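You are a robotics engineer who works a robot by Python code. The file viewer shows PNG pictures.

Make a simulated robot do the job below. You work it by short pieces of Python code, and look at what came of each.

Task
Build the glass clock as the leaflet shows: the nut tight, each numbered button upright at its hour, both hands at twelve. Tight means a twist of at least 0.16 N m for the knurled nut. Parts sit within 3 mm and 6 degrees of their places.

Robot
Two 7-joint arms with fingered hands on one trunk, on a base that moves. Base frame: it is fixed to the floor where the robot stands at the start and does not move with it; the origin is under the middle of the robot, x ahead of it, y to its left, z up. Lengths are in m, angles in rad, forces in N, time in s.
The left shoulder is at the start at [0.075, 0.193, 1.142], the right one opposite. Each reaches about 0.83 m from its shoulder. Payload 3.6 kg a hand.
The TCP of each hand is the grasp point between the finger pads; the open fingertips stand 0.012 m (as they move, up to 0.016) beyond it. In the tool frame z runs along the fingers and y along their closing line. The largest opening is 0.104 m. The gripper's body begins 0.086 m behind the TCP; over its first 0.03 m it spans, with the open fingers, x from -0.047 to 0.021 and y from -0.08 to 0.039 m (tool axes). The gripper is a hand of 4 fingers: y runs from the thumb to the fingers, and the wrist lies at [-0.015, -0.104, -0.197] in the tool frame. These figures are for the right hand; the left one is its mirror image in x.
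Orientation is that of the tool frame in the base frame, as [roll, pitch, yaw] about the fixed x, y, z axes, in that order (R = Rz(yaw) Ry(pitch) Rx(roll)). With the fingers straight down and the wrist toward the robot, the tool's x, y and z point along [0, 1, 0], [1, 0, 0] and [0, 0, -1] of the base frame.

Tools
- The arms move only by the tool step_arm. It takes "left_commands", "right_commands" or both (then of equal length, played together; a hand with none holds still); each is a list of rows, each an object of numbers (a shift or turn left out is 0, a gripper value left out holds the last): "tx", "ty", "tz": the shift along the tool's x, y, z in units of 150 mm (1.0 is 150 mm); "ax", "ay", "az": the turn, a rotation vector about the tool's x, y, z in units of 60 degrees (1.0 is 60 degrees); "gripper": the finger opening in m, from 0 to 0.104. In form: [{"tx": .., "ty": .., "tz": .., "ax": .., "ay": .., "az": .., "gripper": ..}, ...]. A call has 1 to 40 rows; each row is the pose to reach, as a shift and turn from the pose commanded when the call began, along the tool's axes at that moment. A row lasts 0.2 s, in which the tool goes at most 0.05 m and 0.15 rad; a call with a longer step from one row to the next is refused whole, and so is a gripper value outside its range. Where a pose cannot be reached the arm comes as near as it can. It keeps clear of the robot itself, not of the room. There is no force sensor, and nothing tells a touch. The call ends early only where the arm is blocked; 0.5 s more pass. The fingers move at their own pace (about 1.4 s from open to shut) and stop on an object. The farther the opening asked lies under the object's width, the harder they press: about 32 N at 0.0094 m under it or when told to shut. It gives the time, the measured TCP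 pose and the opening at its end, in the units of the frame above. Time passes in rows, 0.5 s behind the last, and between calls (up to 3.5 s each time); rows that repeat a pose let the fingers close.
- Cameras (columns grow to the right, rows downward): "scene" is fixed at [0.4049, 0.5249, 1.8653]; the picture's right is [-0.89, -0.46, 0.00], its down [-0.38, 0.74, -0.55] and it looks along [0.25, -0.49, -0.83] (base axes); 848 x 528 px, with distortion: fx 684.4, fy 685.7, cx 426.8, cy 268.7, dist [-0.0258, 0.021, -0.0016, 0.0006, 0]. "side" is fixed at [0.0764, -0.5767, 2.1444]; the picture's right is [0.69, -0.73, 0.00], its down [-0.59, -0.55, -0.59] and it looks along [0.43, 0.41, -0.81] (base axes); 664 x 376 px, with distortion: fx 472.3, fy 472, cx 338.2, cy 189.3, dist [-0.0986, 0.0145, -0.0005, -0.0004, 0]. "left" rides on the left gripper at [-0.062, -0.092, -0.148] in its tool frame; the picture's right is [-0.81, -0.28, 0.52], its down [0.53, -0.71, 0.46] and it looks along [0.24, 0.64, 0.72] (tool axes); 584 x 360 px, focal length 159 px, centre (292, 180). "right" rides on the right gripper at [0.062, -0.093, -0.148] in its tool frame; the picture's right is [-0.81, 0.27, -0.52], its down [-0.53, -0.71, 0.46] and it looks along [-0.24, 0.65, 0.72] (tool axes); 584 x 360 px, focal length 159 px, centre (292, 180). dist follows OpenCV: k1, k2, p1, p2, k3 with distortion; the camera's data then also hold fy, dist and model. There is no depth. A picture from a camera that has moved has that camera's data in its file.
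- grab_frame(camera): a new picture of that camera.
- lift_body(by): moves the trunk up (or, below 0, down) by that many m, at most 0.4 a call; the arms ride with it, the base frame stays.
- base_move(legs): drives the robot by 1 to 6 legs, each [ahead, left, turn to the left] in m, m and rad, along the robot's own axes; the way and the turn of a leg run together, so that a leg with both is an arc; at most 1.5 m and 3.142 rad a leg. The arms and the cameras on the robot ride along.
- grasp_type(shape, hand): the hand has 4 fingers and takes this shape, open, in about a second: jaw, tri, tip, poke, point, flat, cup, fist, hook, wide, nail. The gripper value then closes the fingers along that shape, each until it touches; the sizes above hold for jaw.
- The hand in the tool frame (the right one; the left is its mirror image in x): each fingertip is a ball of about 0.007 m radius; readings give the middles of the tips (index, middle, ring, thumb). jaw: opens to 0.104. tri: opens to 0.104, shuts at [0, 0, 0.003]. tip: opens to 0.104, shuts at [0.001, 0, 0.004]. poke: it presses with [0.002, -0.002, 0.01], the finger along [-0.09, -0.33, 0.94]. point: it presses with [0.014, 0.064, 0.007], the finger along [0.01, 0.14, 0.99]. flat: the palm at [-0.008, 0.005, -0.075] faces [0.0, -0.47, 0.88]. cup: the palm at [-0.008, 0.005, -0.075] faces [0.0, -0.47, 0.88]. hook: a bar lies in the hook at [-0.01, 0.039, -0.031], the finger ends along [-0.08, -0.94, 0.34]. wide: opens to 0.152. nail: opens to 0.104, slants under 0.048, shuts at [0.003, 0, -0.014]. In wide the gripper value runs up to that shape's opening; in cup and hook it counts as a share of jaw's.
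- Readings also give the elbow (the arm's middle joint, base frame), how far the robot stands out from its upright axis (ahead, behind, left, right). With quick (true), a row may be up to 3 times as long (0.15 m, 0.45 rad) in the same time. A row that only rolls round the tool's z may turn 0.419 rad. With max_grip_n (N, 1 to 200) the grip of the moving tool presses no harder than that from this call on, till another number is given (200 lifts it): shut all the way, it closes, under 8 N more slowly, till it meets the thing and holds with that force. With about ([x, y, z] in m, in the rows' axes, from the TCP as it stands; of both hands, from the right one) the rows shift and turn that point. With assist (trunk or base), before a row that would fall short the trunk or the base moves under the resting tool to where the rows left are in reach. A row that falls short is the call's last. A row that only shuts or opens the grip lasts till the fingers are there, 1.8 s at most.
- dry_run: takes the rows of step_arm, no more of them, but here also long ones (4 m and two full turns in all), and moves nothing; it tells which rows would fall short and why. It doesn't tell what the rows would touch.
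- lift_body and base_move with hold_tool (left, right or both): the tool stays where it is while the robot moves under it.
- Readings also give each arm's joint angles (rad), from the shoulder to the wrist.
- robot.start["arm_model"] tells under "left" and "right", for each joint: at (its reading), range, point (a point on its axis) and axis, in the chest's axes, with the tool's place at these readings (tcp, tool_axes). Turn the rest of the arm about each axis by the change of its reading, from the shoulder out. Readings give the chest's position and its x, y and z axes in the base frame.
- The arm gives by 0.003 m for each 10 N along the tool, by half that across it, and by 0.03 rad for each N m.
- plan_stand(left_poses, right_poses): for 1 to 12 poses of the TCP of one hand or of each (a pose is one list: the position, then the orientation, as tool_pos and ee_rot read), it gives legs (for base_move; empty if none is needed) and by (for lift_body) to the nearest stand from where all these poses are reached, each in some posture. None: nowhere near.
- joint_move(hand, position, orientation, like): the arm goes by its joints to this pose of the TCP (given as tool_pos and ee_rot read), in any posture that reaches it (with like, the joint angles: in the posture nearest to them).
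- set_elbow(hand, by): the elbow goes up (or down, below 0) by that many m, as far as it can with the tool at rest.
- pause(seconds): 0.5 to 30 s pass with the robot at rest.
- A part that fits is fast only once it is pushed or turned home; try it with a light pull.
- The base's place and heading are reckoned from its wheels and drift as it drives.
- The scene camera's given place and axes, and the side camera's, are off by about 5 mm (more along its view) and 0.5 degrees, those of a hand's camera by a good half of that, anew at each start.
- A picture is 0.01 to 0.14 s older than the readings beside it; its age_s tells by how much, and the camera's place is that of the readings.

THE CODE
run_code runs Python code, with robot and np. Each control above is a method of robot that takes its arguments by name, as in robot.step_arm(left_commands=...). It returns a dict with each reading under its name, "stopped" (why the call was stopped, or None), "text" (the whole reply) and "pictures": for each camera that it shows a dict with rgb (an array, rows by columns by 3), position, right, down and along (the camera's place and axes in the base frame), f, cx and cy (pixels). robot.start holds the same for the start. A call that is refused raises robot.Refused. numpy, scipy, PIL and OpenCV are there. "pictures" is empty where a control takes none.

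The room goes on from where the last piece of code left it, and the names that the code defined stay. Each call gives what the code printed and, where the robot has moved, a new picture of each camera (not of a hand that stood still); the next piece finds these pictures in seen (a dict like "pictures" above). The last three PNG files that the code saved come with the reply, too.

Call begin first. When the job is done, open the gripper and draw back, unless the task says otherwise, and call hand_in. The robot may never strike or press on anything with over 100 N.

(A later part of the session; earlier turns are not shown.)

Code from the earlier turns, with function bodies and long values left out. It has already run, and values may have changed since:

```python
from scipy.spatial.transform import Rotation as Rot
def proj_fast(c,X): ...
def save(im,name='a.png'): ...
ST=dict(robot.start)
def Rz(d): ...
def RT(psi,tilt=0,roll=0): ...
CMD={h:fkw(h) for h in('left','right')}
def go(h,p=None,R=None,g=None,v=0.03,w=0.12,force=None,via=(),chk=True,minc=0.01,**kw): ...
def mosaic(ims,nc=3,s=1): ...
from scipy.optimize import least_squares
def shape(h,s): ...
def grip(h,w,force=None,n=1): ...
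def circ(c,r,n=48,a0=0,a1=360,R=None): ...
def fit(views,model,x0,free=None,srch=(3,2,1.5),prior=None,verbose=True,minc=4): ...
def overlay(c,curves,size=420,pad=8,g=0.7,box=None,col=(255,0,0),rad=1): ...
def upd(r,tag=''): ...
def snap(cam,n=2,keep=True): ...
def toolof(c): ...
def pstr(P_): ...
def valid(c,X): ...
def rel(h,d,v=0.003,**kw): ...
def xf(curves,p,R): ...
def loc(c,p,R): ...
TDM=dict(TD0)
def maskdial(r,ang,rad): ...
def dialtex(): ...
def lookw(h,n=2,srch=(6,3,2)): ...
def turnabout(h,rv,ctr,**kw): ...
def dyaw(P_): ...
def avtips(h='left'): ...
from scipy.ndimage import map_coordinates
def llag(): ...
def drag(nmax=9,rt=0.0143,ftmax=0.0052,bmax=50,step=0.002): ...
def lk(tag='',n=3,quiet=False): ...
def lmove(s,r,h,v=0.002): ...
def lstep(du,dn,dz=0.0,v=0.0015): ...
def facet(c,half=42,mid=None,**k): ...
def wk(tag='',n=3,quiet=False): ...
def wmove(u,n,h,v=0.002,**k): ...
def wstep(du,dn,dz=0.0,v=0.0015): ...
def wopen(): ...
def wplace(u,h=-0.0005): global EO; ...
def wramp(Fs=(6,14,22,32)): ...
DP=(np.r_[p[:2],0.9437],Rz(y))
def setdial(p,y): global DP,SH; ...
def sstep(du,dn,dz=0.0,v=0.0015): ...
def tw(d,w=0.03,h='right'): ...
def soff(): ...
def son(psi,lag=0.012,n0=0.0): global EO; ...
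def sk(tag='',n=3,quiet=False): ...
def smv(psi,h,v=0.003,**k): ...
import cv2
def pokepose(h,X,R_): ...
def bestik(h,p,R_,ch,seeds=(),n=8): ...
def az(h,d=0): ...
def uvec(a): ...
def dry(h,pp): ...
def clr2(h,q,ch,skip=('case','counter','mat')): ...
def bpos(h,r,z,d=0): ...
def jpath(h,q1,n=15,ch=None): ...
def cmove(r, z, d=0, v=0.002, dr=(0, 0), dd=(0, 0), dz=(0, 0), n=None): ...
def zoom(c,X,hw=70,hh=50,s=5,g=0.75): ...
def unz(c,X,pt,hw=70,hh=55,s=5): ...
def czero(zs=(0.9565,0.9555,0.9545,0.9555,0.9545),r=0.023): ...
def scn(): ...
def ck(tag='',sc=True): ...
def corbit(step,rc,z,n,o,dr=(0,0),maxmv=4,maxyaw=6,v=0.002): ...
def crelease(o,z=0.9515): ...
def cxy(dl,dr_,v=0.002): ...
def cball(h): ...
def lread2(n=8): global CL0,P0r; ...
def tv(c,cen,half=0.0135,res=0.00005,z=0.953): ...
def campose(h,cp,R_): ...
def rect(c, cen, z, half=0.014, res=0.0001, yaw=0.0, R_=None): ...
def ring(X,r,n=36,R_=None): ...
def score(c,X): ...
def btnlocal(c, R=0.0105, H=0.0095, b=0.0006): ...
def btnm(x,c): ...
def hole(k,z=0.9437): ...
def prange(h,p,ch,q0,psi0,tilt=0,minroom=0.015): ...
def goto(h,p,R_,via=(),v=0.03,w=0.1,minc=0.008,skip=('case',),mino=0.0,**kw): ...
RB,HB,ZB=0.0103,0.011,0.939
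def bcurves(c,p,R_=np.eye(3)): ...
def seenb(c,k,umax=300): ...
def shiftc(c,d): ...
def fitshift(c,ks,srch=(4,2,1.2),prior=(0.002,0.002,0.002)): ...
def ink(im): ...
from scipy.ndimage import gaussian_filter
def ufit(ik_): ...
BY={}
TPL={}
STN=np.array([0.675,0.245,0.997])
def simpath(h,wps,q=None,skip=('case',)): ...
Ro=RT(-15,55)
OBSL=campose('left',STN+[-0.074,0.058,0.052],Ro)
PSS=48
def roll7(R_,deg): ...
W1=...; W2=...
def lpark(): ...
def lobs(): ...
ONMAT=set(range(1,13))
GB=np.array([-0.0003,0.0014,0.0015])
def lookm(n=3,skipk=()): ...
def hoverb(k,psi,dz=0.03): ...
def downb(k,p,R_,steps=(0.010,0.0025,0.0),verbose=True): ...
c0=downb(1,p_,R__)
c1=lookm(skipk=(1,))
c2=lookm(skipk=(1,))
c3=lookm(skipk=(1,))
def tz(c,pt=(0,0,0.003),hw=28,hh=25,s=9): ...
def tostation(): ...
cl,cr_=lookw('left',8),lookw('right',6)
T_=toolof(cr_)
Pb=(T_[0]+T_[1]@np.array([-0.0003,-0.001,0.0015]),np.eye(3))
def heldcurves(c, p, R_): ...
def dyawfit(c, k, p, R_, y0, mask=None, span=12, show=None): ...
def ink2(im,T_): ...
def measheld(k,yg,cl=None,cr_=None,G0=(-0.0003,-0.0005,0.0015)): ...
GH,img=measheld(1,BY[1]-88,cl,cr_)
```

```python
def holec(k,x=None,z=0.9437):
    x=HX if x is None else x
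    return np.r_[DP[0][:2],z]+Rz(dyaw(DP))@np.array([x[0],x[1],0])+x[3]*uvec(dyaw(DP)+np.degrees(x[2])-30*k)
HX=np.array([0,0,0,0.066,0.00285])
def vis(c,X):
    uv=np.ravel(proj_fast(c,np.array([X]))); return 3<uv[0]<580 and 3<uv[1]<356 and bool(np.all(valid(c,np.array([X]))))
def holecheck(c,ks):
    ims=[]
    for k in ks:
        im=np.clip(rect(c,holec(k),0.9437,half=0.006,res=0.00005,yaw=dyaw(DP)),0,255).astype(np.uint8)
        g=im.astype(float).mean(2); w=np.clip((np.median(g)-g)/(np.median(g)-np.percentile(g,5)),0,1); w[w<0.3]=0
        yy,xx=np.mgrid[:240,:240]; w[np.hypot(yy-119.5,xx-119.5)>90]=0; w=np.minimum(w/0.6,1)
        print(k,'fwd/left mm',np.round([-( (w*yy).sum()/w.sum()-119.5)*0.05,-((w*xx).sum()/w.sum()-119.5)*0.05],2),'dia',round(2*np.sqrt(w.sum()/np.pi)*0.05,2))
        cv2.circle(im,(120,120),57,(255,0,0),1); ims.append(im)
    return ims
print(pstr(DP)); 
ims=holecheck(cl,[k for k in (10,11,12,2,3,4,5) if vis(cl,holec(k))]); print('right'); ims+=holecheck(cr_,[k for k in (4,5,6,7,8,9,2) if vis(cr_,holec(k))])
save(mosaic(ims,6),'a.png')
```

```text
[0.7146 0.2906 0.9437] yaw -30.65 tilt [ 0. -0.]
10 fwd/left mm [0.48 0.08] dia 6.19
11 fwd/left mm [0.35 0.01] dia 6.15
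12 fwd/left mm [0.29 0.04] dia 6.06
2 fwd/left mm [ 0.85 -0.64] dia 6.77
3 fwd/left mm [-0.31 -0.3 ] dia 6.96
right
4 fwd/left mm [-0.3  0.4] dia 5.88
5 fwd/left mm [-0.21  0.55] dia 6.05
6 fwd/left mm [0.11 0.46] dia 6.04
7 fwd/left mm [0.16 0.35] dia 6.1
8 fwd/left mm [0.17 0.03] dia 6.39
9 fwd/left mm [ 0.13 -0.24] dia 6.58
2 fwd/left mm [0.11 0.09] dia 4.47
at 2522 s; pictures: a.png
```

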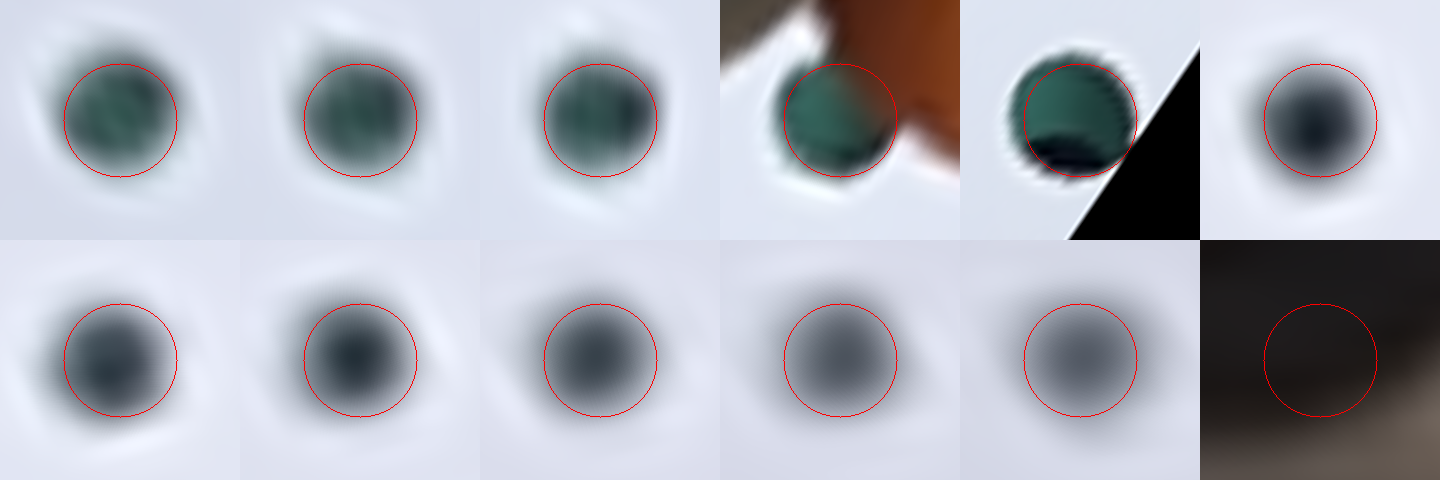

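```python
HX[:2]=[0.00015,0.00025]
def holeoff(c,k):
    im=rect(c,holec(k),0.9437,half=0.006,res=0.0001,yaw=0)
    g=im.mean(2); yy,xx=np.mgrid[:120,:120]; rr=np.hypot(yy-59.5,xx-59.5)
    rim=g[(rr>48)&(rr<58)]; bg=np.median(rim)
    if np.percentile(rim,4)<0.86*bg or g[rr<15].mean()>0.8*bg: return None
    w=np.clip((bg-g)/(bg-np.percentile(g,5)),0,1); w=np.clip((w-0.25)/0.4,0,1)*(rr<46)
    return np.array([-((w*yy).sum()/w.sum()-59.5),-((w*xx).sum()/w.sum()-59.5),0])*1e-4
PLACED=set()
def btarget(k,gap,G_,off=np.zeros(3)):
    Rb=Rz(dyaw(DP)); R_=Rb@G_[1].T
    return holec(k)+off+[0,0,HB+gap]-R_@G_[0],R_
def servo_r(Tg,v=0.003,n=3,rot=True):
    c=lookw('right',n); T_=toolof(c); C_=CMD['right']
    dR=Rot.from_matrix(Tg[1]@T_[1].T).as_rotvec() if rot else np.zeros(3)
    go('right',C_[0]+Tg[0]-T_[0],Rot.from_rotvec(dR).as_matrix()@C_[1],v=v,w=0.05,chk=False)
    return c
def bhover(k,G_):
    lpark()
    Tg=btarget(k,0.03,G_); psi=np.degrees(np.arctan2(Tg[1][1,1],Tg[1][0,1])); print('psi',round(psi,1))
    goto('right',*Tg,via=[(np.r_[Tg[0][:2],0.999],Tg[1])],v=0.015,w=0.09)
    servo_r(btarget(k,0.022,G_),v=0.005)
    c=lookw('right',6); offs={j:holeoff(c,j) for j in range(1,13) if j not in PLACED and vis(c,holec(j))}
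    print({j:(None if o_ is None else np.round(o_[:2]*1e3,2).tolist()) for j,o_ in offs.items()})
    return c,offs
c,offs=bhover(1,GH)
save(tz(c,hw=90,hh=70,s=5),'a.png')
```

```text
psi -16.6
{1: None, 2: [-0.37, -0.0], 3: [-0.29, 0.12], 4: [-0.26, 0.25], 5: [-0.12, 0.29], 6: [0.11, 0.26], 7: [0.3, 0.13], 8: [0.42, -0.06], 9: [0.37, -0.21], 10: [0.25, -0.23], 11: [0.17, -0.24], 12: [-0.07, -0.22]}
at 2529 s; pictures: scene, right, left, side, a.png
```

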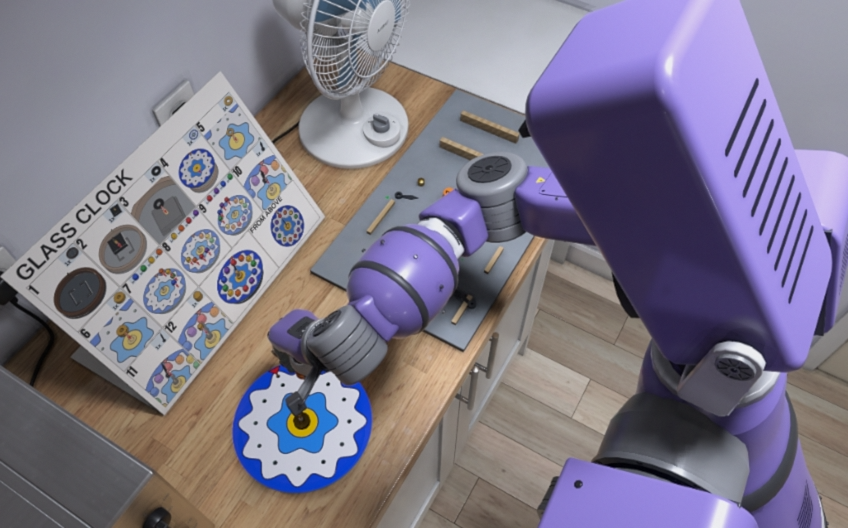

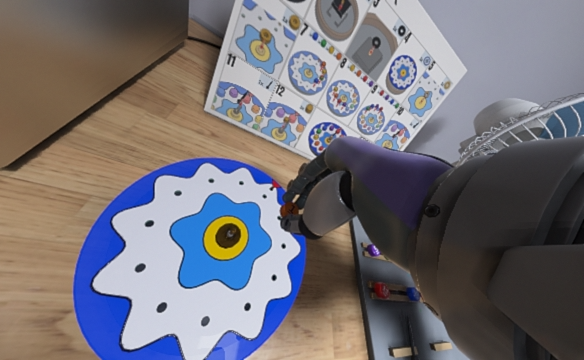

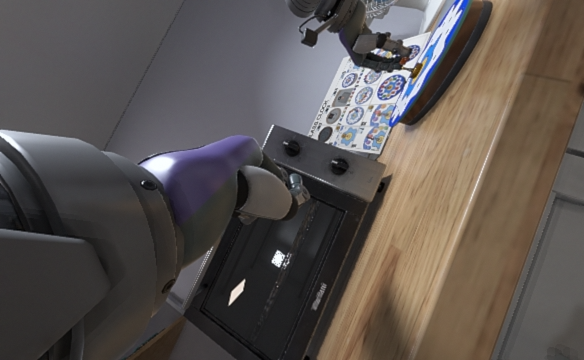

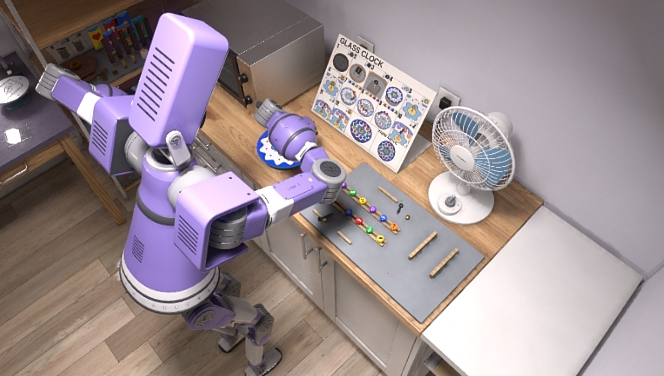

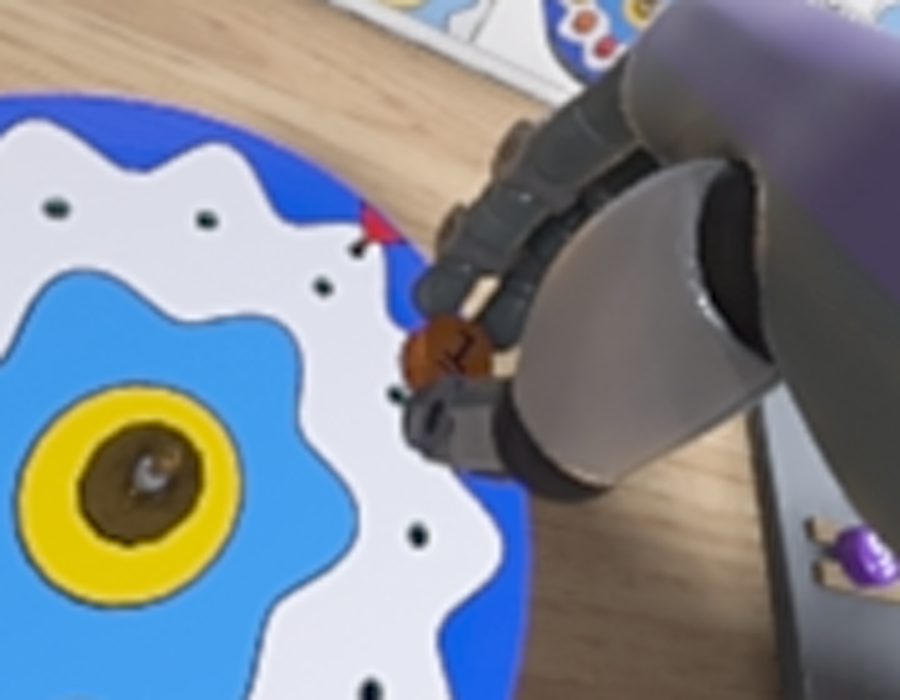

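```python
def predoff(offs,k):
    A=[];b=[]
    for j,o_ in offs.items():
        if o_ is None: continue
        d=holec(j)[:2]-DP[0][:2]; w=2. if j==k else 1.
        A+=[w*np.array([1,0,-d[1]]),w*np.array([0,1,d[0]])]; b+=[w*o_[0],w*o_[1]]
    A+=[[0.3,0,0],[0,0.3,0],[0,0,0.03]]; b+=[0,0,0]
    x=np.linalg.lstsq(np.array(A,float),np.array(b,float),rcond=None)[0]; d=holec(k)[:2]-DP[0][:2]
    return np.array([x[0]-x[2]*d[1],x[1]+x[2]*d[0],0])
HX[2]=-0.004
def alloffs(c): return {j:holeoff(c,j) for j in range(1,13) if j not in PLACED and vis(c,holec(j))}
def gshift(c0,c1,G_):
    # shift of the number in the picture (px), hand frame
    T_=toolof(c0); u,v=np.ravel(proj_fast(c0,np.array([T_[0]+T_[1]@G_[0]])))
    def pt(c): 
        im=np.float32(c['rgbf']).mean(2); return cv2.getRectSubPix(im,(41,41),(float(u),float(v)))
    A,B=pt(c0),pt(c1); yy,xx=np.mgrid[-20:21,-20:21]; m=np.hypot(xx,yy+0.5)<5.2
    a=A[m]; a=(a-a.mean())/a.std()
    def f(x):
        b=map_coordinates(B,[yy[m]+20+x[1],xx[m]+20+x[0]],order=3); return (b-b.mean())/b.std()-a
    r_=min((least_squares(f,x0) for x0 in ([0,0],[1,-1],[-1,1],[0,-2])),key=lambda r:r.cost); return np.round(r_.x,2),round(1-r_.cost/m.sum(),2)
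def bstate(k,G_,off,cref=None,tag=''):
    c=lookw('right',3); T_=toolof(c); pb=T_[0]+T_[1]@G_[0]; Rb=T_[1]@G_[1]
    tipb=pb-Rb[:,2]*(HB+0.005); e=tipb-(holec(k)+off)
    print(tag,'peg xy err',np.round(e[:2]*1e3,2),'gap',round((pb[2]-HB-0.9437)*1e3,1),'yaw err',round(np.degrees(np.arctan2(Rb[1,0],Rb[0,0]))-dyaw(DP),1),'w',ST['right_grip_width'],gshift(cref,c,G_) if cref else '')
    return c
off=predoff(alloffs(c),1); print(np.round(off*1e3,2))
servo_r(btarget(1,0.009,GH,off),v=0.004); servo_r(btarget(1,0.0075,GH,off),v=0.002)
cref=bstate(1,GH,off,tag='above')
for gp in (0.0055,0.004,0.0025):
    servo_r(btarget(1,gp,GH,off),v=0.001,rot=False); c=bstate(1,GH,off,cref,'%.1f'%(gp*1e3))
cl=snap('left',8)
save(np.hstack([tz(cref),tz(c),zoom(cl,holec(1)+[0,0,0.008],28,25,9)]),'a.png')
```

```text
[-0.03 -0.03  0.  ]
above peg xy err [ 0.06 -0.19] gap 7.5 yaw err 0.0 w 0.0128 
5.5 peg xy err [0.54 0.72] gap 5.3 yaw err 0.0 w 0.0128 (array([ 0.  , -0.01]), np.float64(1.0))
4.0 peg xy err [ 1.04 -0.33] gap 4.0 yaw err 0.0 w 0.0128 (array([-0.01,  0.03]), np.float64(1.0))
2.5 peg xy err [-0.33  0.21] gap 2.6 yaw err 0.0 w 0.0128 (array([ 0.05, -0.03]), np.float64(0.99))
at 2533 s; pictures: scene, right, side, a.png
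```

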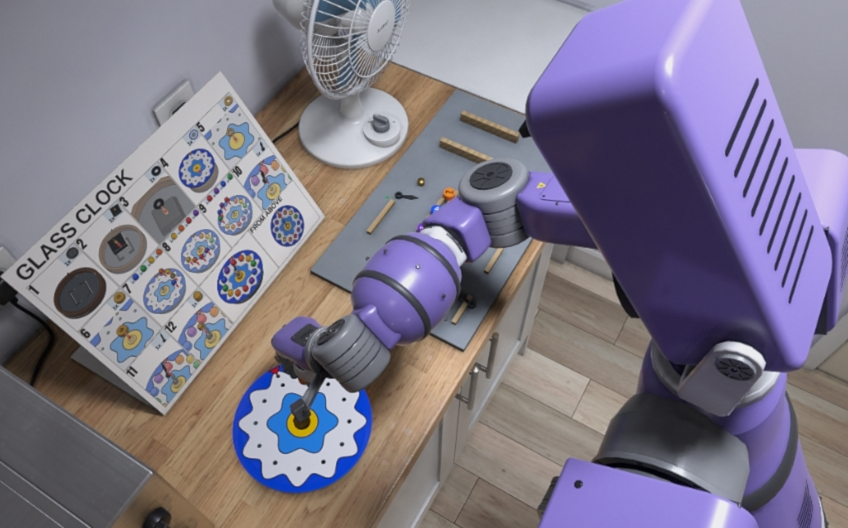

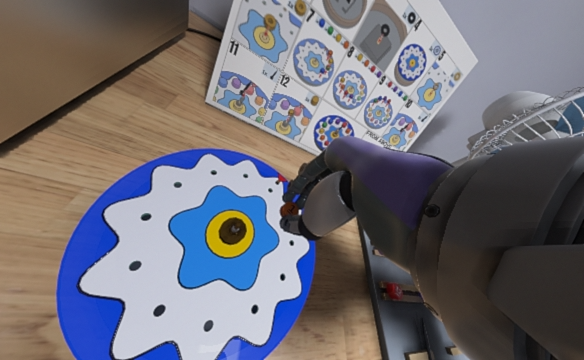

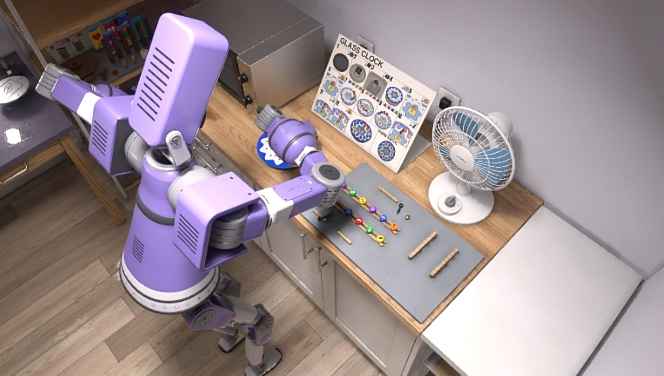

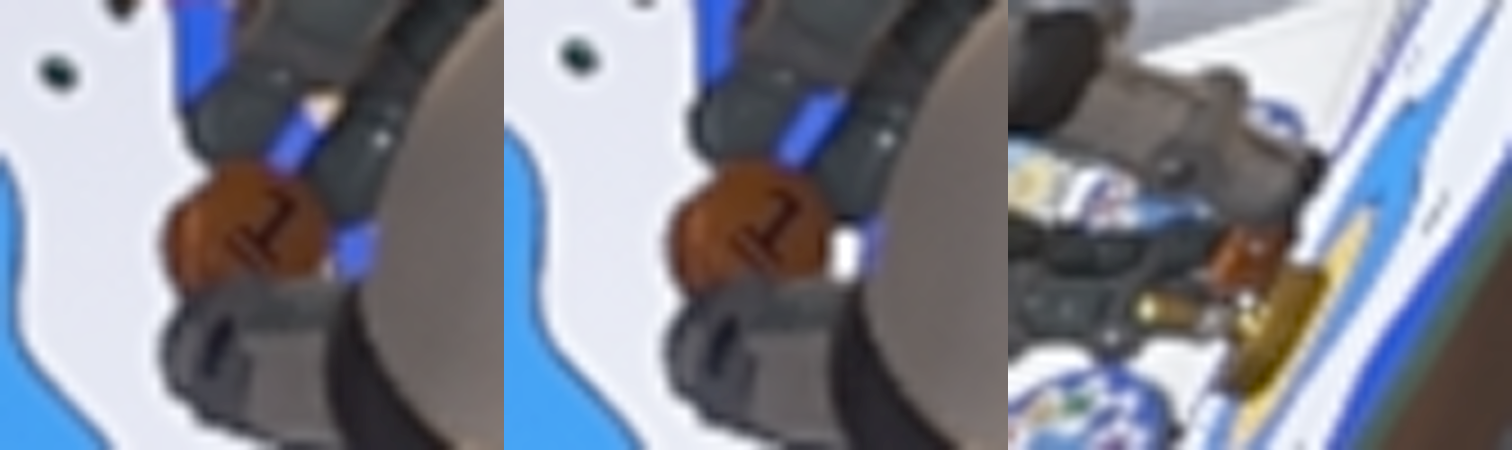

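```python
for gp in (0.0012,0.0002):
    servo_r(btarget(1,gp,GH,off),v=0.001,rot=False); c=bstate(1,GH,off,cref,'%.1f'%(gp*1e3))
cl=snap('left',8)
save(np.hstack([tz(cref),tz(c),zoom(cl,holec(1)+[0,0,0.008],28,25,9)]),'a.png')
```

```text
1.2 peg xy err [-0.46  0.48] gap 1.0 yaw err 0.0 w 0.0122 (array([-0.03, -0.1 ]), np.float64(0.98))
0.2 peg xy err [0.44 0.11] gap 0.2 yaw err 0.1 w 0.0116 (array([0.24, 0.19]), np.float64(0.94))
at 2534 s; pictures: scene, side, a.png
```

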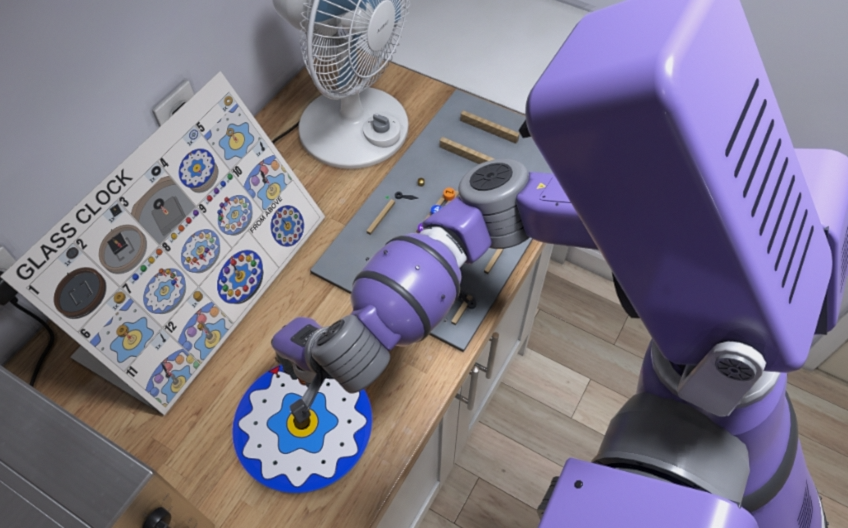

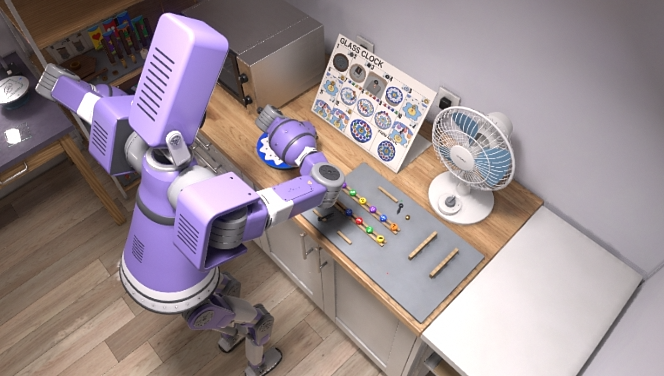

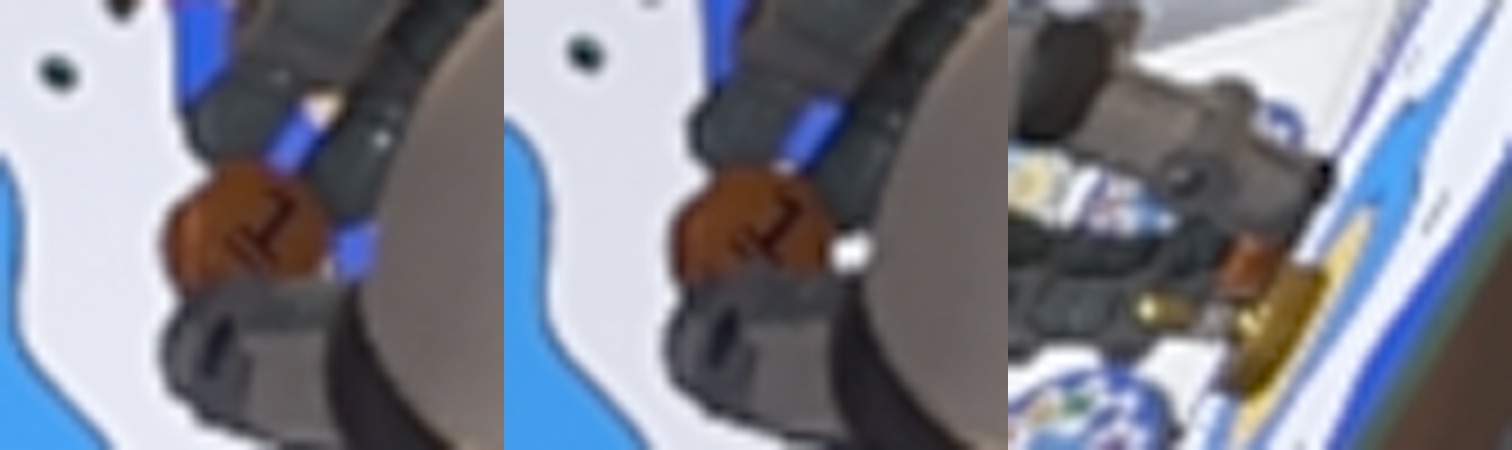

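```python
grip('right',0.024,n=4); c1=lookw('right',4)
rel('right',[0,0,0.03],0.005); c2=lookw('right',8)
PLACED.add(1)
def onseat(k,c,z0=None,show=None):
    p0=holec(k)+[0,0,HB]
    y,d,res=dyawfit(c,k,p0+[0,0,0.0004],Rz(dyaw(DP)),0,show=show)
    return y,d,res
ims=[]; print(onseat(1,c2,show=ims))
save(np.hstack([tz(c1),cv2.resize(overlay(c2,bcurves(c2,holec(1)+[0,0,HB]),size=450,pad=14),(450,450)),cv2.resize(ims[0],(450,450))]),'a.png')
```

```text
(np.float64(-1.9912525901716263), array([-0.2225,  0.1101]), 0.15908642870683876)
at 2538 s; pictures: scene, right, side, a.png
```

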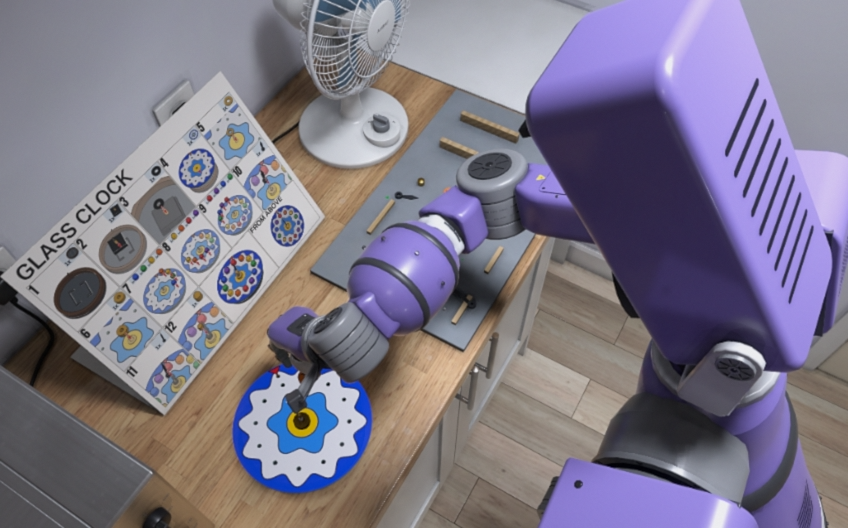

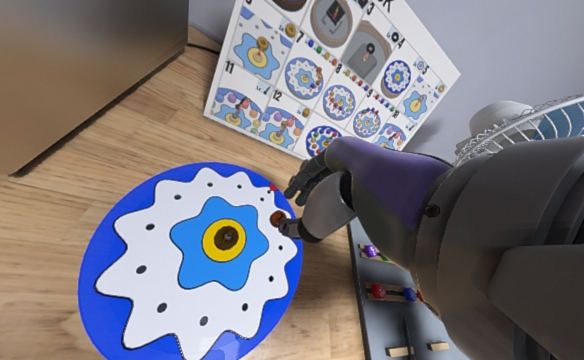

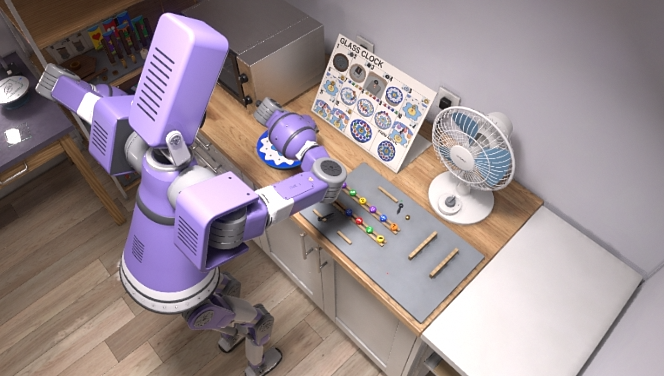

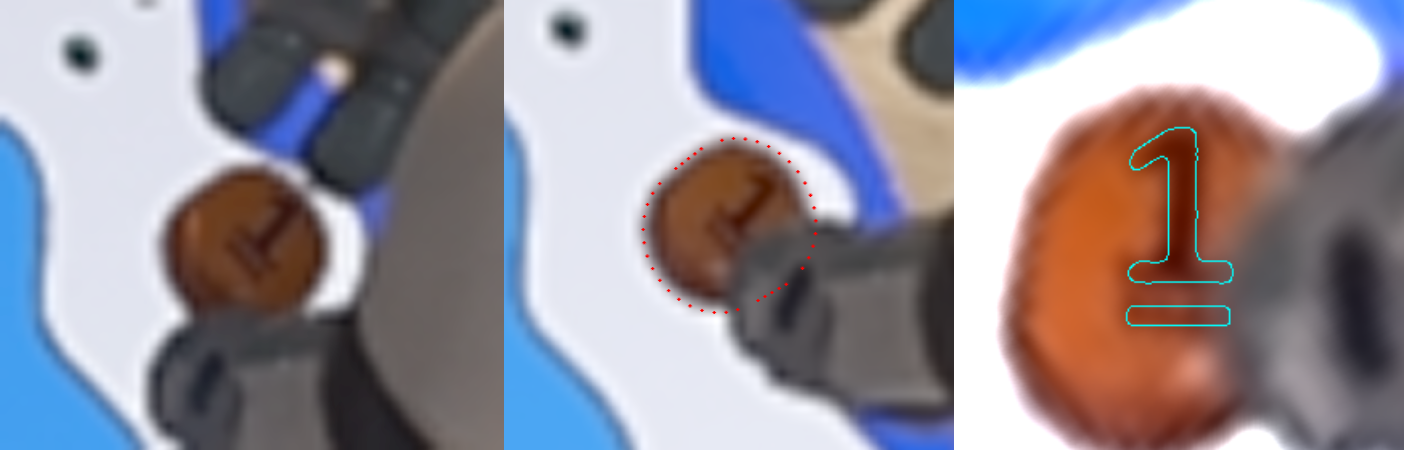

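```python
maskdial(0.066,-30,0.022); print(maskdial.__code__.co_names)
H1=holec(1)+[0,0,HB]
rel('right',[0,0,0.012],0.01); shape('right','poke')
Rk=RT(50,18)
goto('right',*pokepose('right',H1+[0,0,0.04],Rk),v=0.015)
OB=campose('left',H1+[-0.080,0.062,0.058],Ro)
goto('left',*OB,via=[W2,W1,OBSL],skip=())
def seatfit(k,cs,free=None):
    p0=holec(k)+[0,0,HB]
    r_=fit(cs,lambda x,c:bcurves(c,p0+x[:3],Rot.from_rotvec([x[3],x[4],0]).as_matrix()),np.zeros(5),srch=(5,2.5,1.5),prior=np.array([0.0004,0.0004,0.003,0.03,0.03]),verbose=False)
    x=np.array(r_[0] if isinstance(r_,tuple) else r_); ims=[]
    y,d,res=dyawfit(cs[0],k,p0+x[:3]+[0,0,0.0004],Rz(dyaw(DP)),0,show=ims)
    print('seat',k,np.round(x[:3]*1e3,2),'tilt',np.round(np.degrees(x[3:]),1),'yaw',round(y,1),'digit',np.round(d,2),round(res,2))
    return x,y,np.hstack([overlay(cs[0],bcurves(cs[0],p0),size=420,pad=14),cv2.resize(ims[0],(420,420))])
cl=lookw('left',8); x,y,img=seatfit(1,[cl]); save(img,'a.png'); CLa=cl
```

```text
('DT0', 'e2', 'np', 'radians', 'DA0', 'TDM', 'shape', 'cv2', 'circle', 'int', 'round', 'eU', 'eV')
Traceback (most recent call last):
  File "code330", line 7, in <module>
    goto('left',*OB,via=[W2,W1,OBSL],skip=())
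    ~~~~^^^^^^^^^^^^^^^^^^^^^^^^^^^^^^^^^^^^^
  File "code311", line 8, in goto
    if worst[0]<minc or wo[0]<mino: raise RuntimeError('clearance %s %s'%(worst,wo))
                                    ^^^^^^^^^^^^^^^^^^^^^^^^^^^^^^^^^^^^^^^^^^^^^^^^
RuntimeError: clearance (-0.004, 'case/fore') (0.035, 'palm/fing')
at 2543 s; pictures: scene, right, side
```

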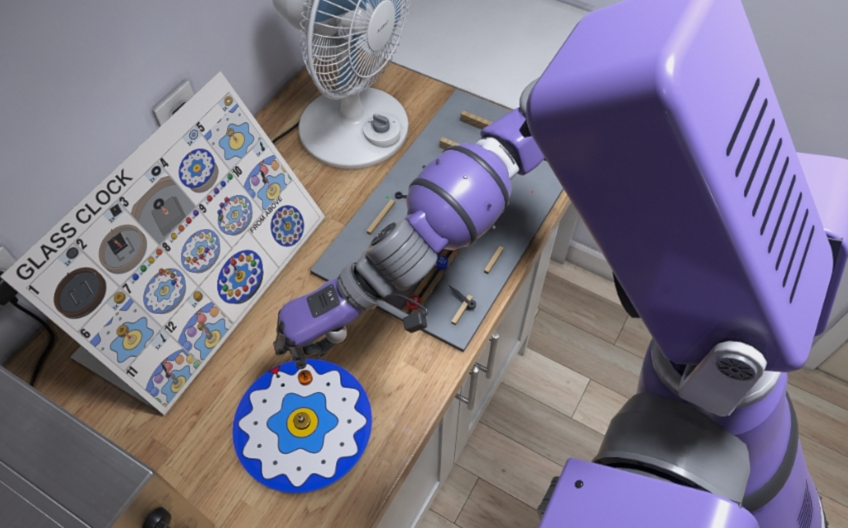

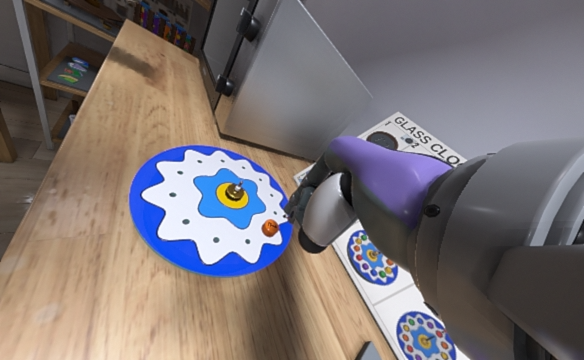

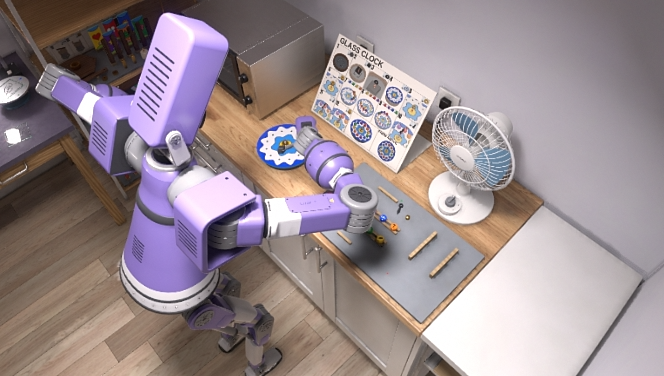

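```python
OB=campose('left',H1+[-0.085,0.066,0.073],Ro)
goto('left',*OB,via=[W2,W1,OBSL],skip=())
def seatfit(k,cs,free=None):
    p0=holec(k)+[0,0,HB]
    r_=fit(cs,lambda x,c:bcurves(c,p0+x[:3],Rot.from_rotvec([x[3],x[4],0]).as_matrix()),np.zeros(5),srch=(5,2.5,1.5),prior=np.array([0.0004,0.0004,0.003,0.03,0.03]),verbose=False)
    x=np.array(r_[0] if isinstance(r_,tuple) else r_); ims=[]
    y,d,res=dyawfit(cs[0],k,p0+x[:3]+[0,0,0.0004],Rz(dyaw(DP)),0,show=ims)
    print('seat',k,np.round(x[:3]*1e3,2),'tilt',np.round(np.degrees(x[3:]),1),'yaw',round(y,1),'digit',np.round(d,2),round(res,2))
    return x,y,np.hstack([overlay(cs[0],bcurves(cs[0],p0),size=420,pad=14),cv2.resize(ims[0],(420,420))])
cl=lookw('left',8); x,y,img=seatfit(1,[cl]); CLa=cl
t_=dialtex(); print(type(t_),t_.keys() if isinstance(t_,dict) else len(t_))
save(np.hstack([img,cv2.resize(np.repeat((np.array(TDM)*255).astype(np.uint8)[...,None],3,2),(420,420))]),'a.png')
```

```text
seat 1 [ 0.15  0.55 -0.28] tilt [0.5 0.6] yaw -3.9 digit [-0.02 -0.35] 0.22
<class 'dict'> dict_keys(['name', 'o', 'u', 'v', 'res', 'T', 'M'])
Traceback (most recent call last):
  File "code331", line 12, in <module>
    save(np.hstack([img,cv2.resize(np.repeat((np.array(TDM)*255).astype(np.uint8)[...,None],3,2),(420,420))]),'a.png')
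                                              ~~~~~~~~~~~~~^~~~
TypeError: unsupported operand type(s) for *: 'dict' and 'int'
at 2547 s; pictures: scene, left, side
```

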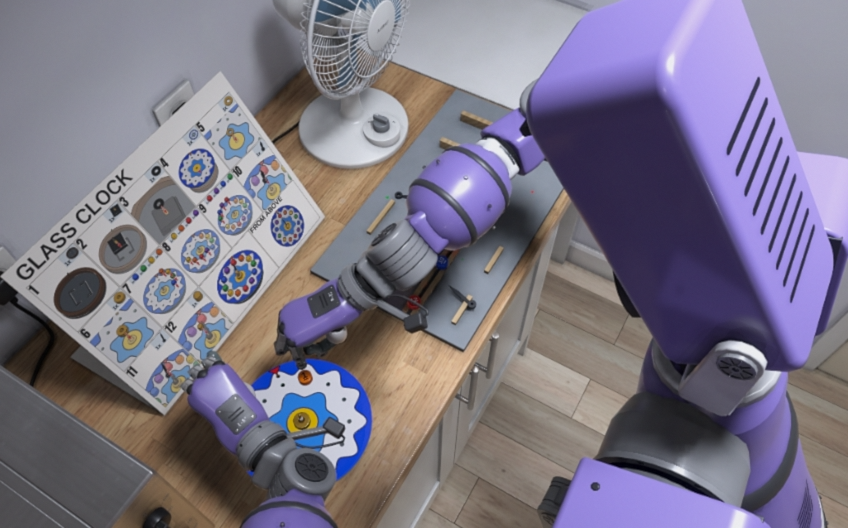

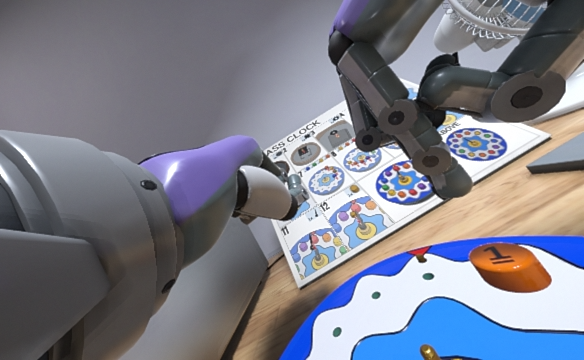

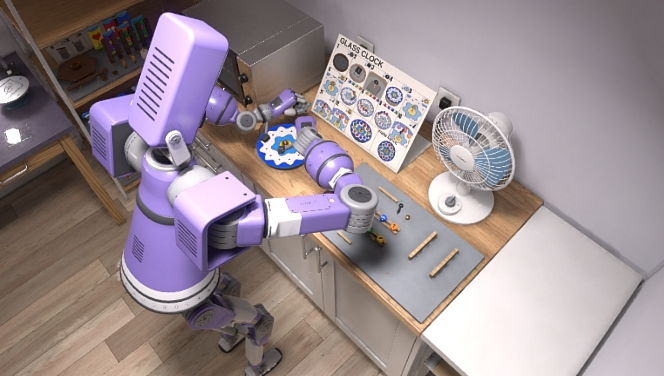

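```python
Tt=np.clip(np.array(t_['T'],float),-1e9,1e9); Tt=Tt if Tt.ndim==2 else Tt.mean(2); Tt=(Tt-Tt.min())/(Tt.max()-Tt.min())*255*(np.array(t_['M'])>0)
save(np.hstack([cv2.resize(img,(1120,560)),cv2.resize(np.repeat(Tt.astype(np.uint8)[...,None],3,2),(560,560))]),'a.png')
```

```text
at 2547 s; pictures: a.png
```

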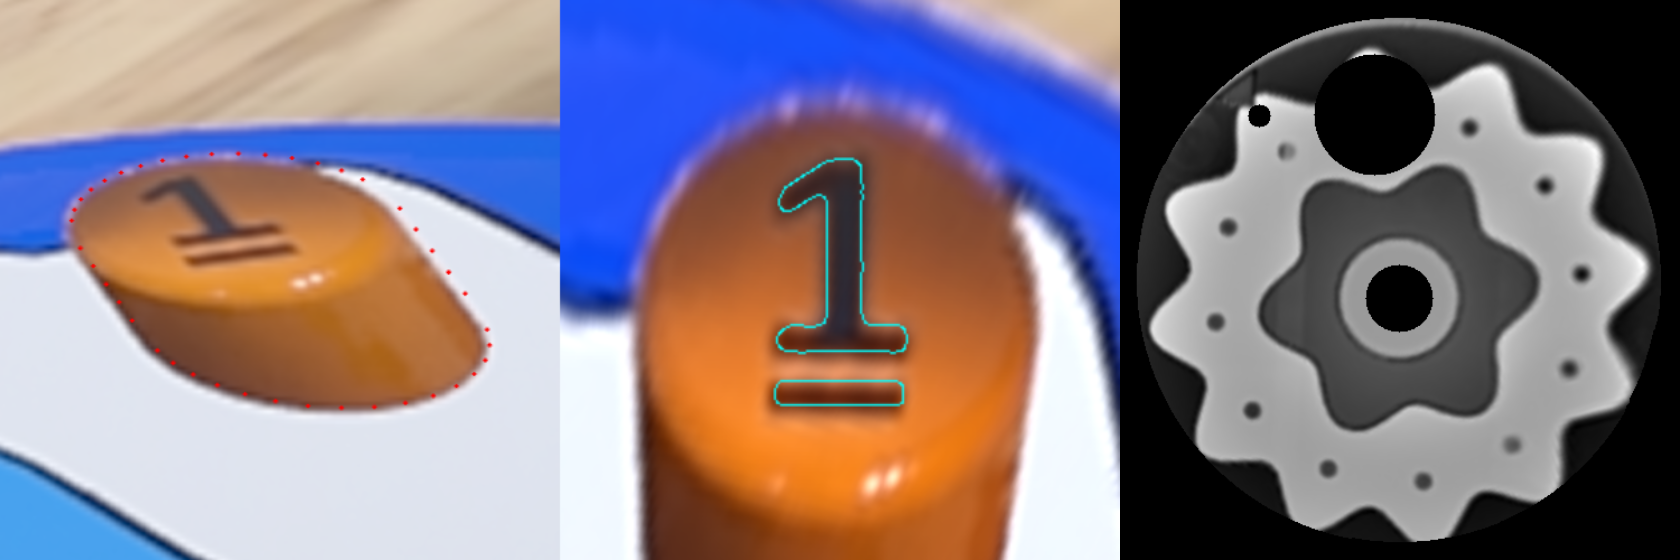

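```python
def ownyaw(c,k,Gp,y0):
    T_=toolof(c); R0=np.c_[T_[1][:,1],T_[1][:,0],-T_[1][:,2]]
    ims=[]; mk=lambda pc,Ry_,U,V: ((Ry_[:,0]@R0[:,0])*(-V)+(-Ry_[:,1]@R0[:,0])*U)>-3.5
    y,d,res=dyawfit(c,k,T_[0]+T_[1]@Gp,R0,y0,mask=mk,span=8,show=ims); return round(y,1),np.round(d,1),round(res,2),ims[0]
out=[ownyaw(cc,1,g_,-17) for cc,g_ in ((c0,GB),(c3,GH[0]),(cr_,GH[0]),(cref,GH[0]),(c,GH[0]),(c1,GH[0]))]
print([o_[:3] for o_ in out]); save(np.hstack([o_[3] for o_ in out]),'a.png')
y=-3.9
for it in range(3):
    pc=H1+[0,0,0.0002]; x=ufit(ink2(rect(cl,pc,pc[2],yaw=dyaw(DP)+y),None)); y+=x[2]
print('underline',y,np.round(x,2))
```

```text
[(np.float64(-21.4), array([ 0.3, -0.4]), 0.2), (np.float64(-15.3), array([-0.4, -0.3]), 0.17), (np.float64(-11.5), array([ 0.1, -0.3]), 0.13), (np.float64(-14.9), array([-0.4, -0.5]), 0.12), (np.float64(-16.4), array([ 0.1, -0.3]), 0.15), (np.float64(-17.6), array([-0.,  0.]), 0.18)]
underline 3.1847381088701123 [  -32.64    96.91     8.58  -188.16   -29.97    20.03 -3423.22]
at 2547 s; pictures: a.png
```

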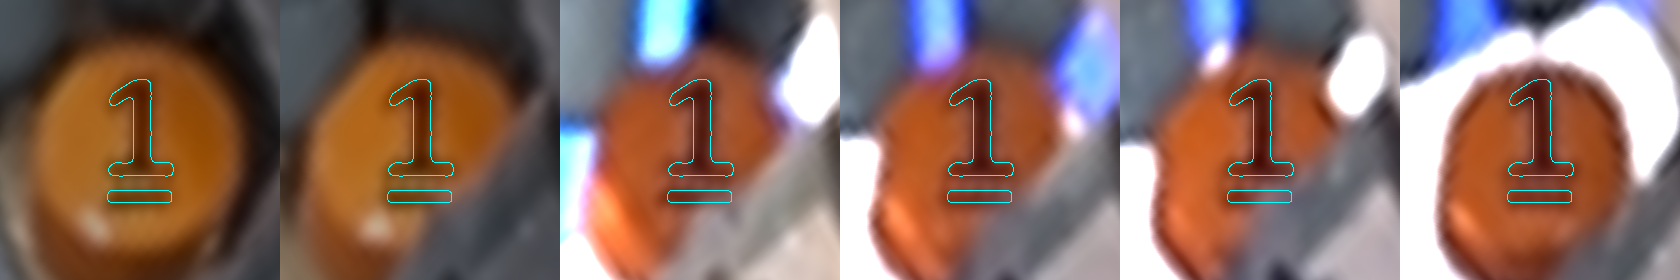

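```python
GB=np.array([-0.0012,0.0,0.0018])
def regrip(k,psi,force=4,dz=0.0):
    R_=RT(psi,0); p=holec(k)+[0,0,HB+dz]-R_@GB
    goto('right',p+[0,0,0.035],R_,v=0.012)
    shape('right','tri'); grip('right',0.025,n=2)
    servo_r((p+[0,0,0.012],R_),v=0.005); servo_r((p+[0,0,0.003],R_),v=0.003,rot=False); servo_r((p,R_),v=0.002,rot=False)
    grip('right',0,force=force,n=4); print('w',ST['right_grip_width'])
def lyaw(k,tag=''):
    c=lookw('left',5); ims=[]; p0=holec(k)+[0,0,HB+0.0002]
    y,d,res=dyawfit(c,k,p0,Rz(dyaw(DP)),0,show=ims); print(tag,'yaw',round(y,1),'digit off',np.round(d,2),round(res,2)); return y,zoom(c,p0,55,42,4)
regrip(1,50)
y,i0=lyaw(1,'gripped')
turnabout('right',[0,0,-y+1.0],holec(1)+[0,0,HB],w=0.03,chk=False)
y,i1=lyaw(1,'turned')
grip('right',0.025,n=4)
y,i2=lyaw(1,'released'); save(np.hstack([i0,i1,i2]),'a.png')
```

```text
w 0.0125
gripped yaw -5.7 digit off [-0.16  0.18] 0.16
Traceback (most recent call last):
  File "code334", line 13, in <module>
    turnabout('right',[0,0,-y+1.0],holec(1)+[0,0,HB],w=0.03,chk=False)
    ~~~~~~~~~^^^^^^^^^^^^^^^^^^^^^^^^^^^^^^^^^^^^^^^^^^^^^^^^^^^^^^^^^
  File "code121", line 3, in turnabout
    M=Rot.from_rotvec(np.radians(rv)).as_matrix();p,R=CMD[h];return go(h,ctr+M@(p-ctr),M@R,chk=False,**kw)
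                                                                    ~~^^^^^^^^^^^^^^^^^^^^^^^^^^^^^^^^^^^^
TypeError: go() got multiple values for keyword argument 'chk'
at 2557 s; pictures: scene, right, side
```

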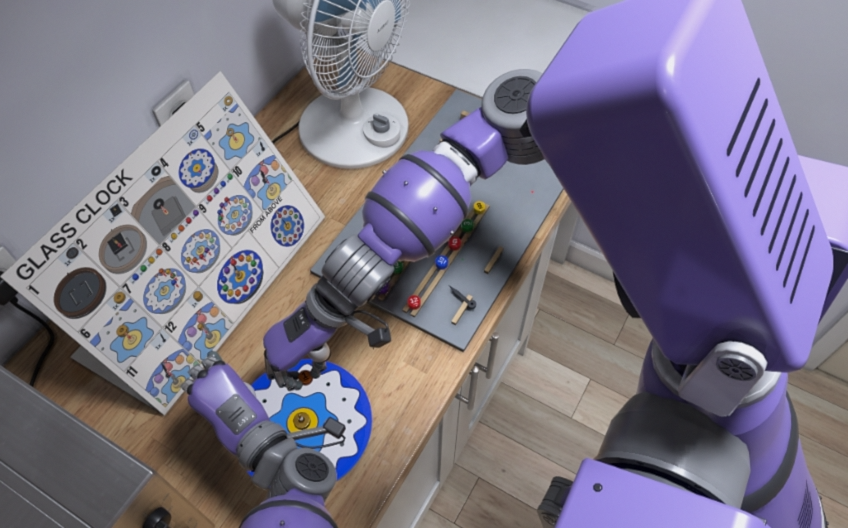

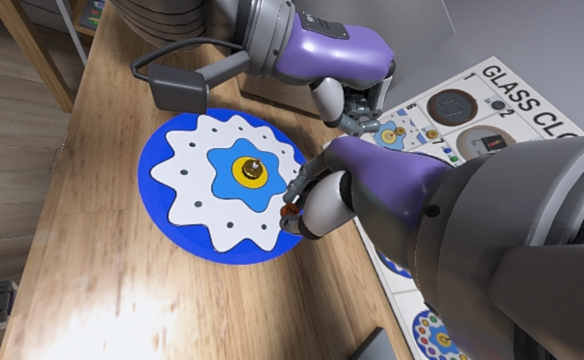

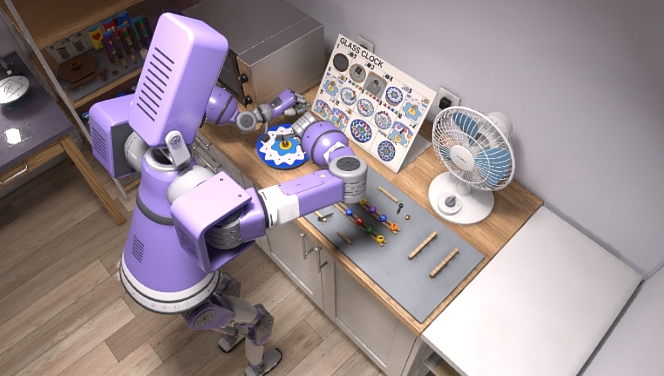

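```python
turnabout('right',[0,0,5.7],holec(1)+[0,0,HB],w=0.03)
y,i1=lyaw(1,'turned')
grip('right',0.025,n=4)
y,i2=lyaw(1,'released'); save(np.hstack([i0,i1,i2]),'a.png')
```

```text
turned yaw -3.5 digit off [-0.06  0.12] 0.2
released yaw -3.5 digit off [ 0.13 -0.12] 0.13
at 2560 s; pictures: scene, right, side, a.png
```

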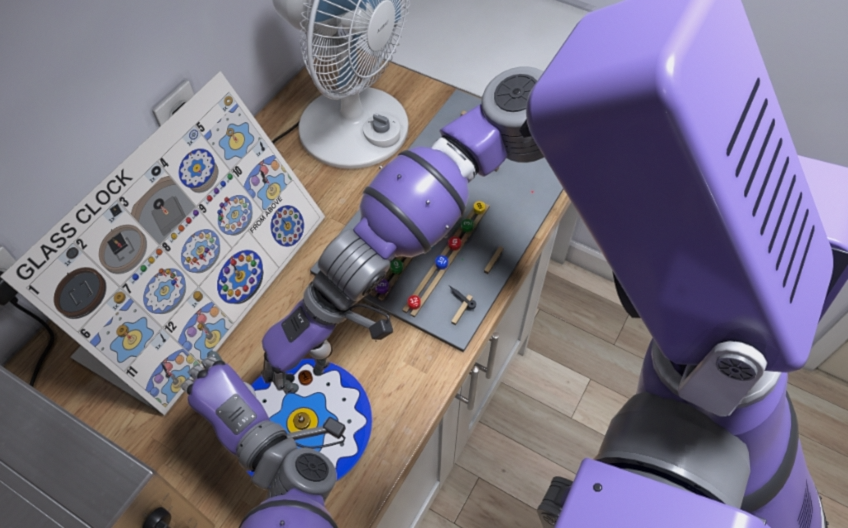

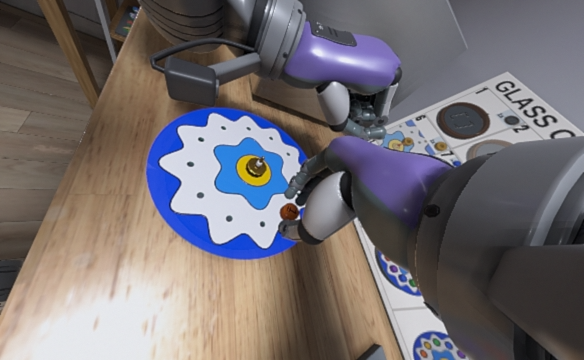

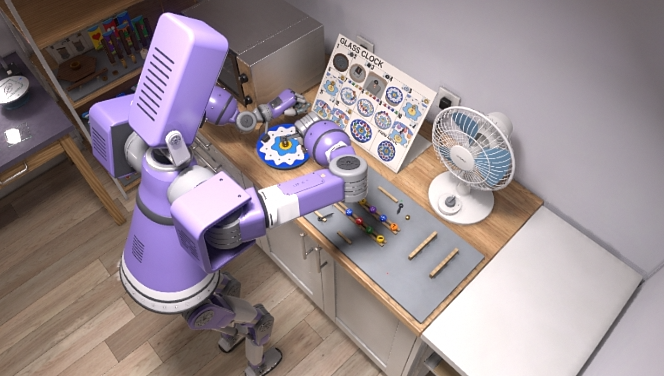

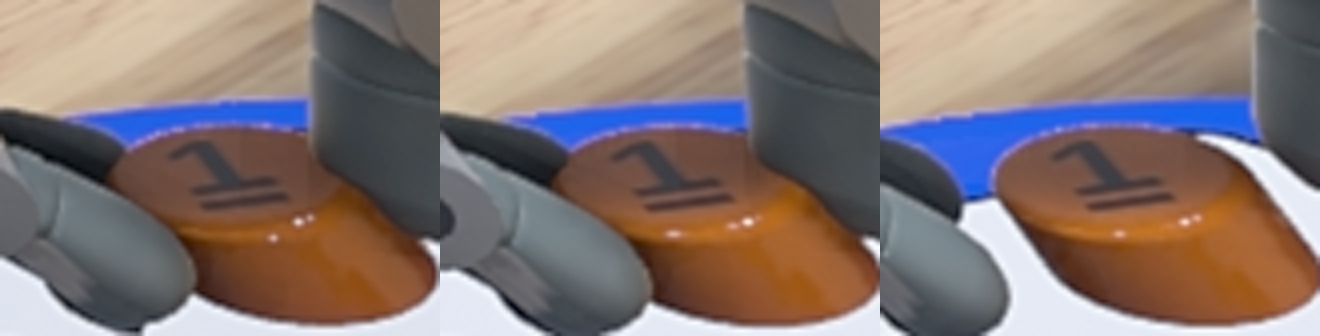

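```python
R_=RT(46,0); p=holec(1)+[0,0,HB-0.0007]-R_@GB
servo_r((p,R_),v=0.002); servo_r((p,R_),v=0.002,rot=False)
grip('right',0,force=6,n=4); print(ST['right_grip_width']); y,i0=lyaw(1,'gripped')
for it in range(5):
    turnabout('right',[0,0,3],holec(1)+[0,0,HB],w=0.03)
    y,i1=lyaw(1,'turned %d'%(3*it+3))
    if y>0: break
grip('right',0.025,n=4)
y,i2=lyaw(1,'released'); save(np.hstack([i0,i1,i2]),'a.png'); print(pstr(scn()))
```

```text
0.0143
gripped yaw -6.0 digit off [-0.17  0.06] 0.1
turned 3 yaw -4.5 digit off [-0.13  0.09] 0.12
turned 6 yaw -0.6 digit off [-0.18  0.08] 0.14
turned 9 yaw 5.9 digit off [-0.07 -0.05] 0.18
released yaw 7.5 digit off [ 0.04 -0.01] 0.2
[0.7151 0.2908 0.944 ] yaw -30.96 tilt [-0.17 -0.23]
at 2567 s; pictures: scene, side, a.png
```

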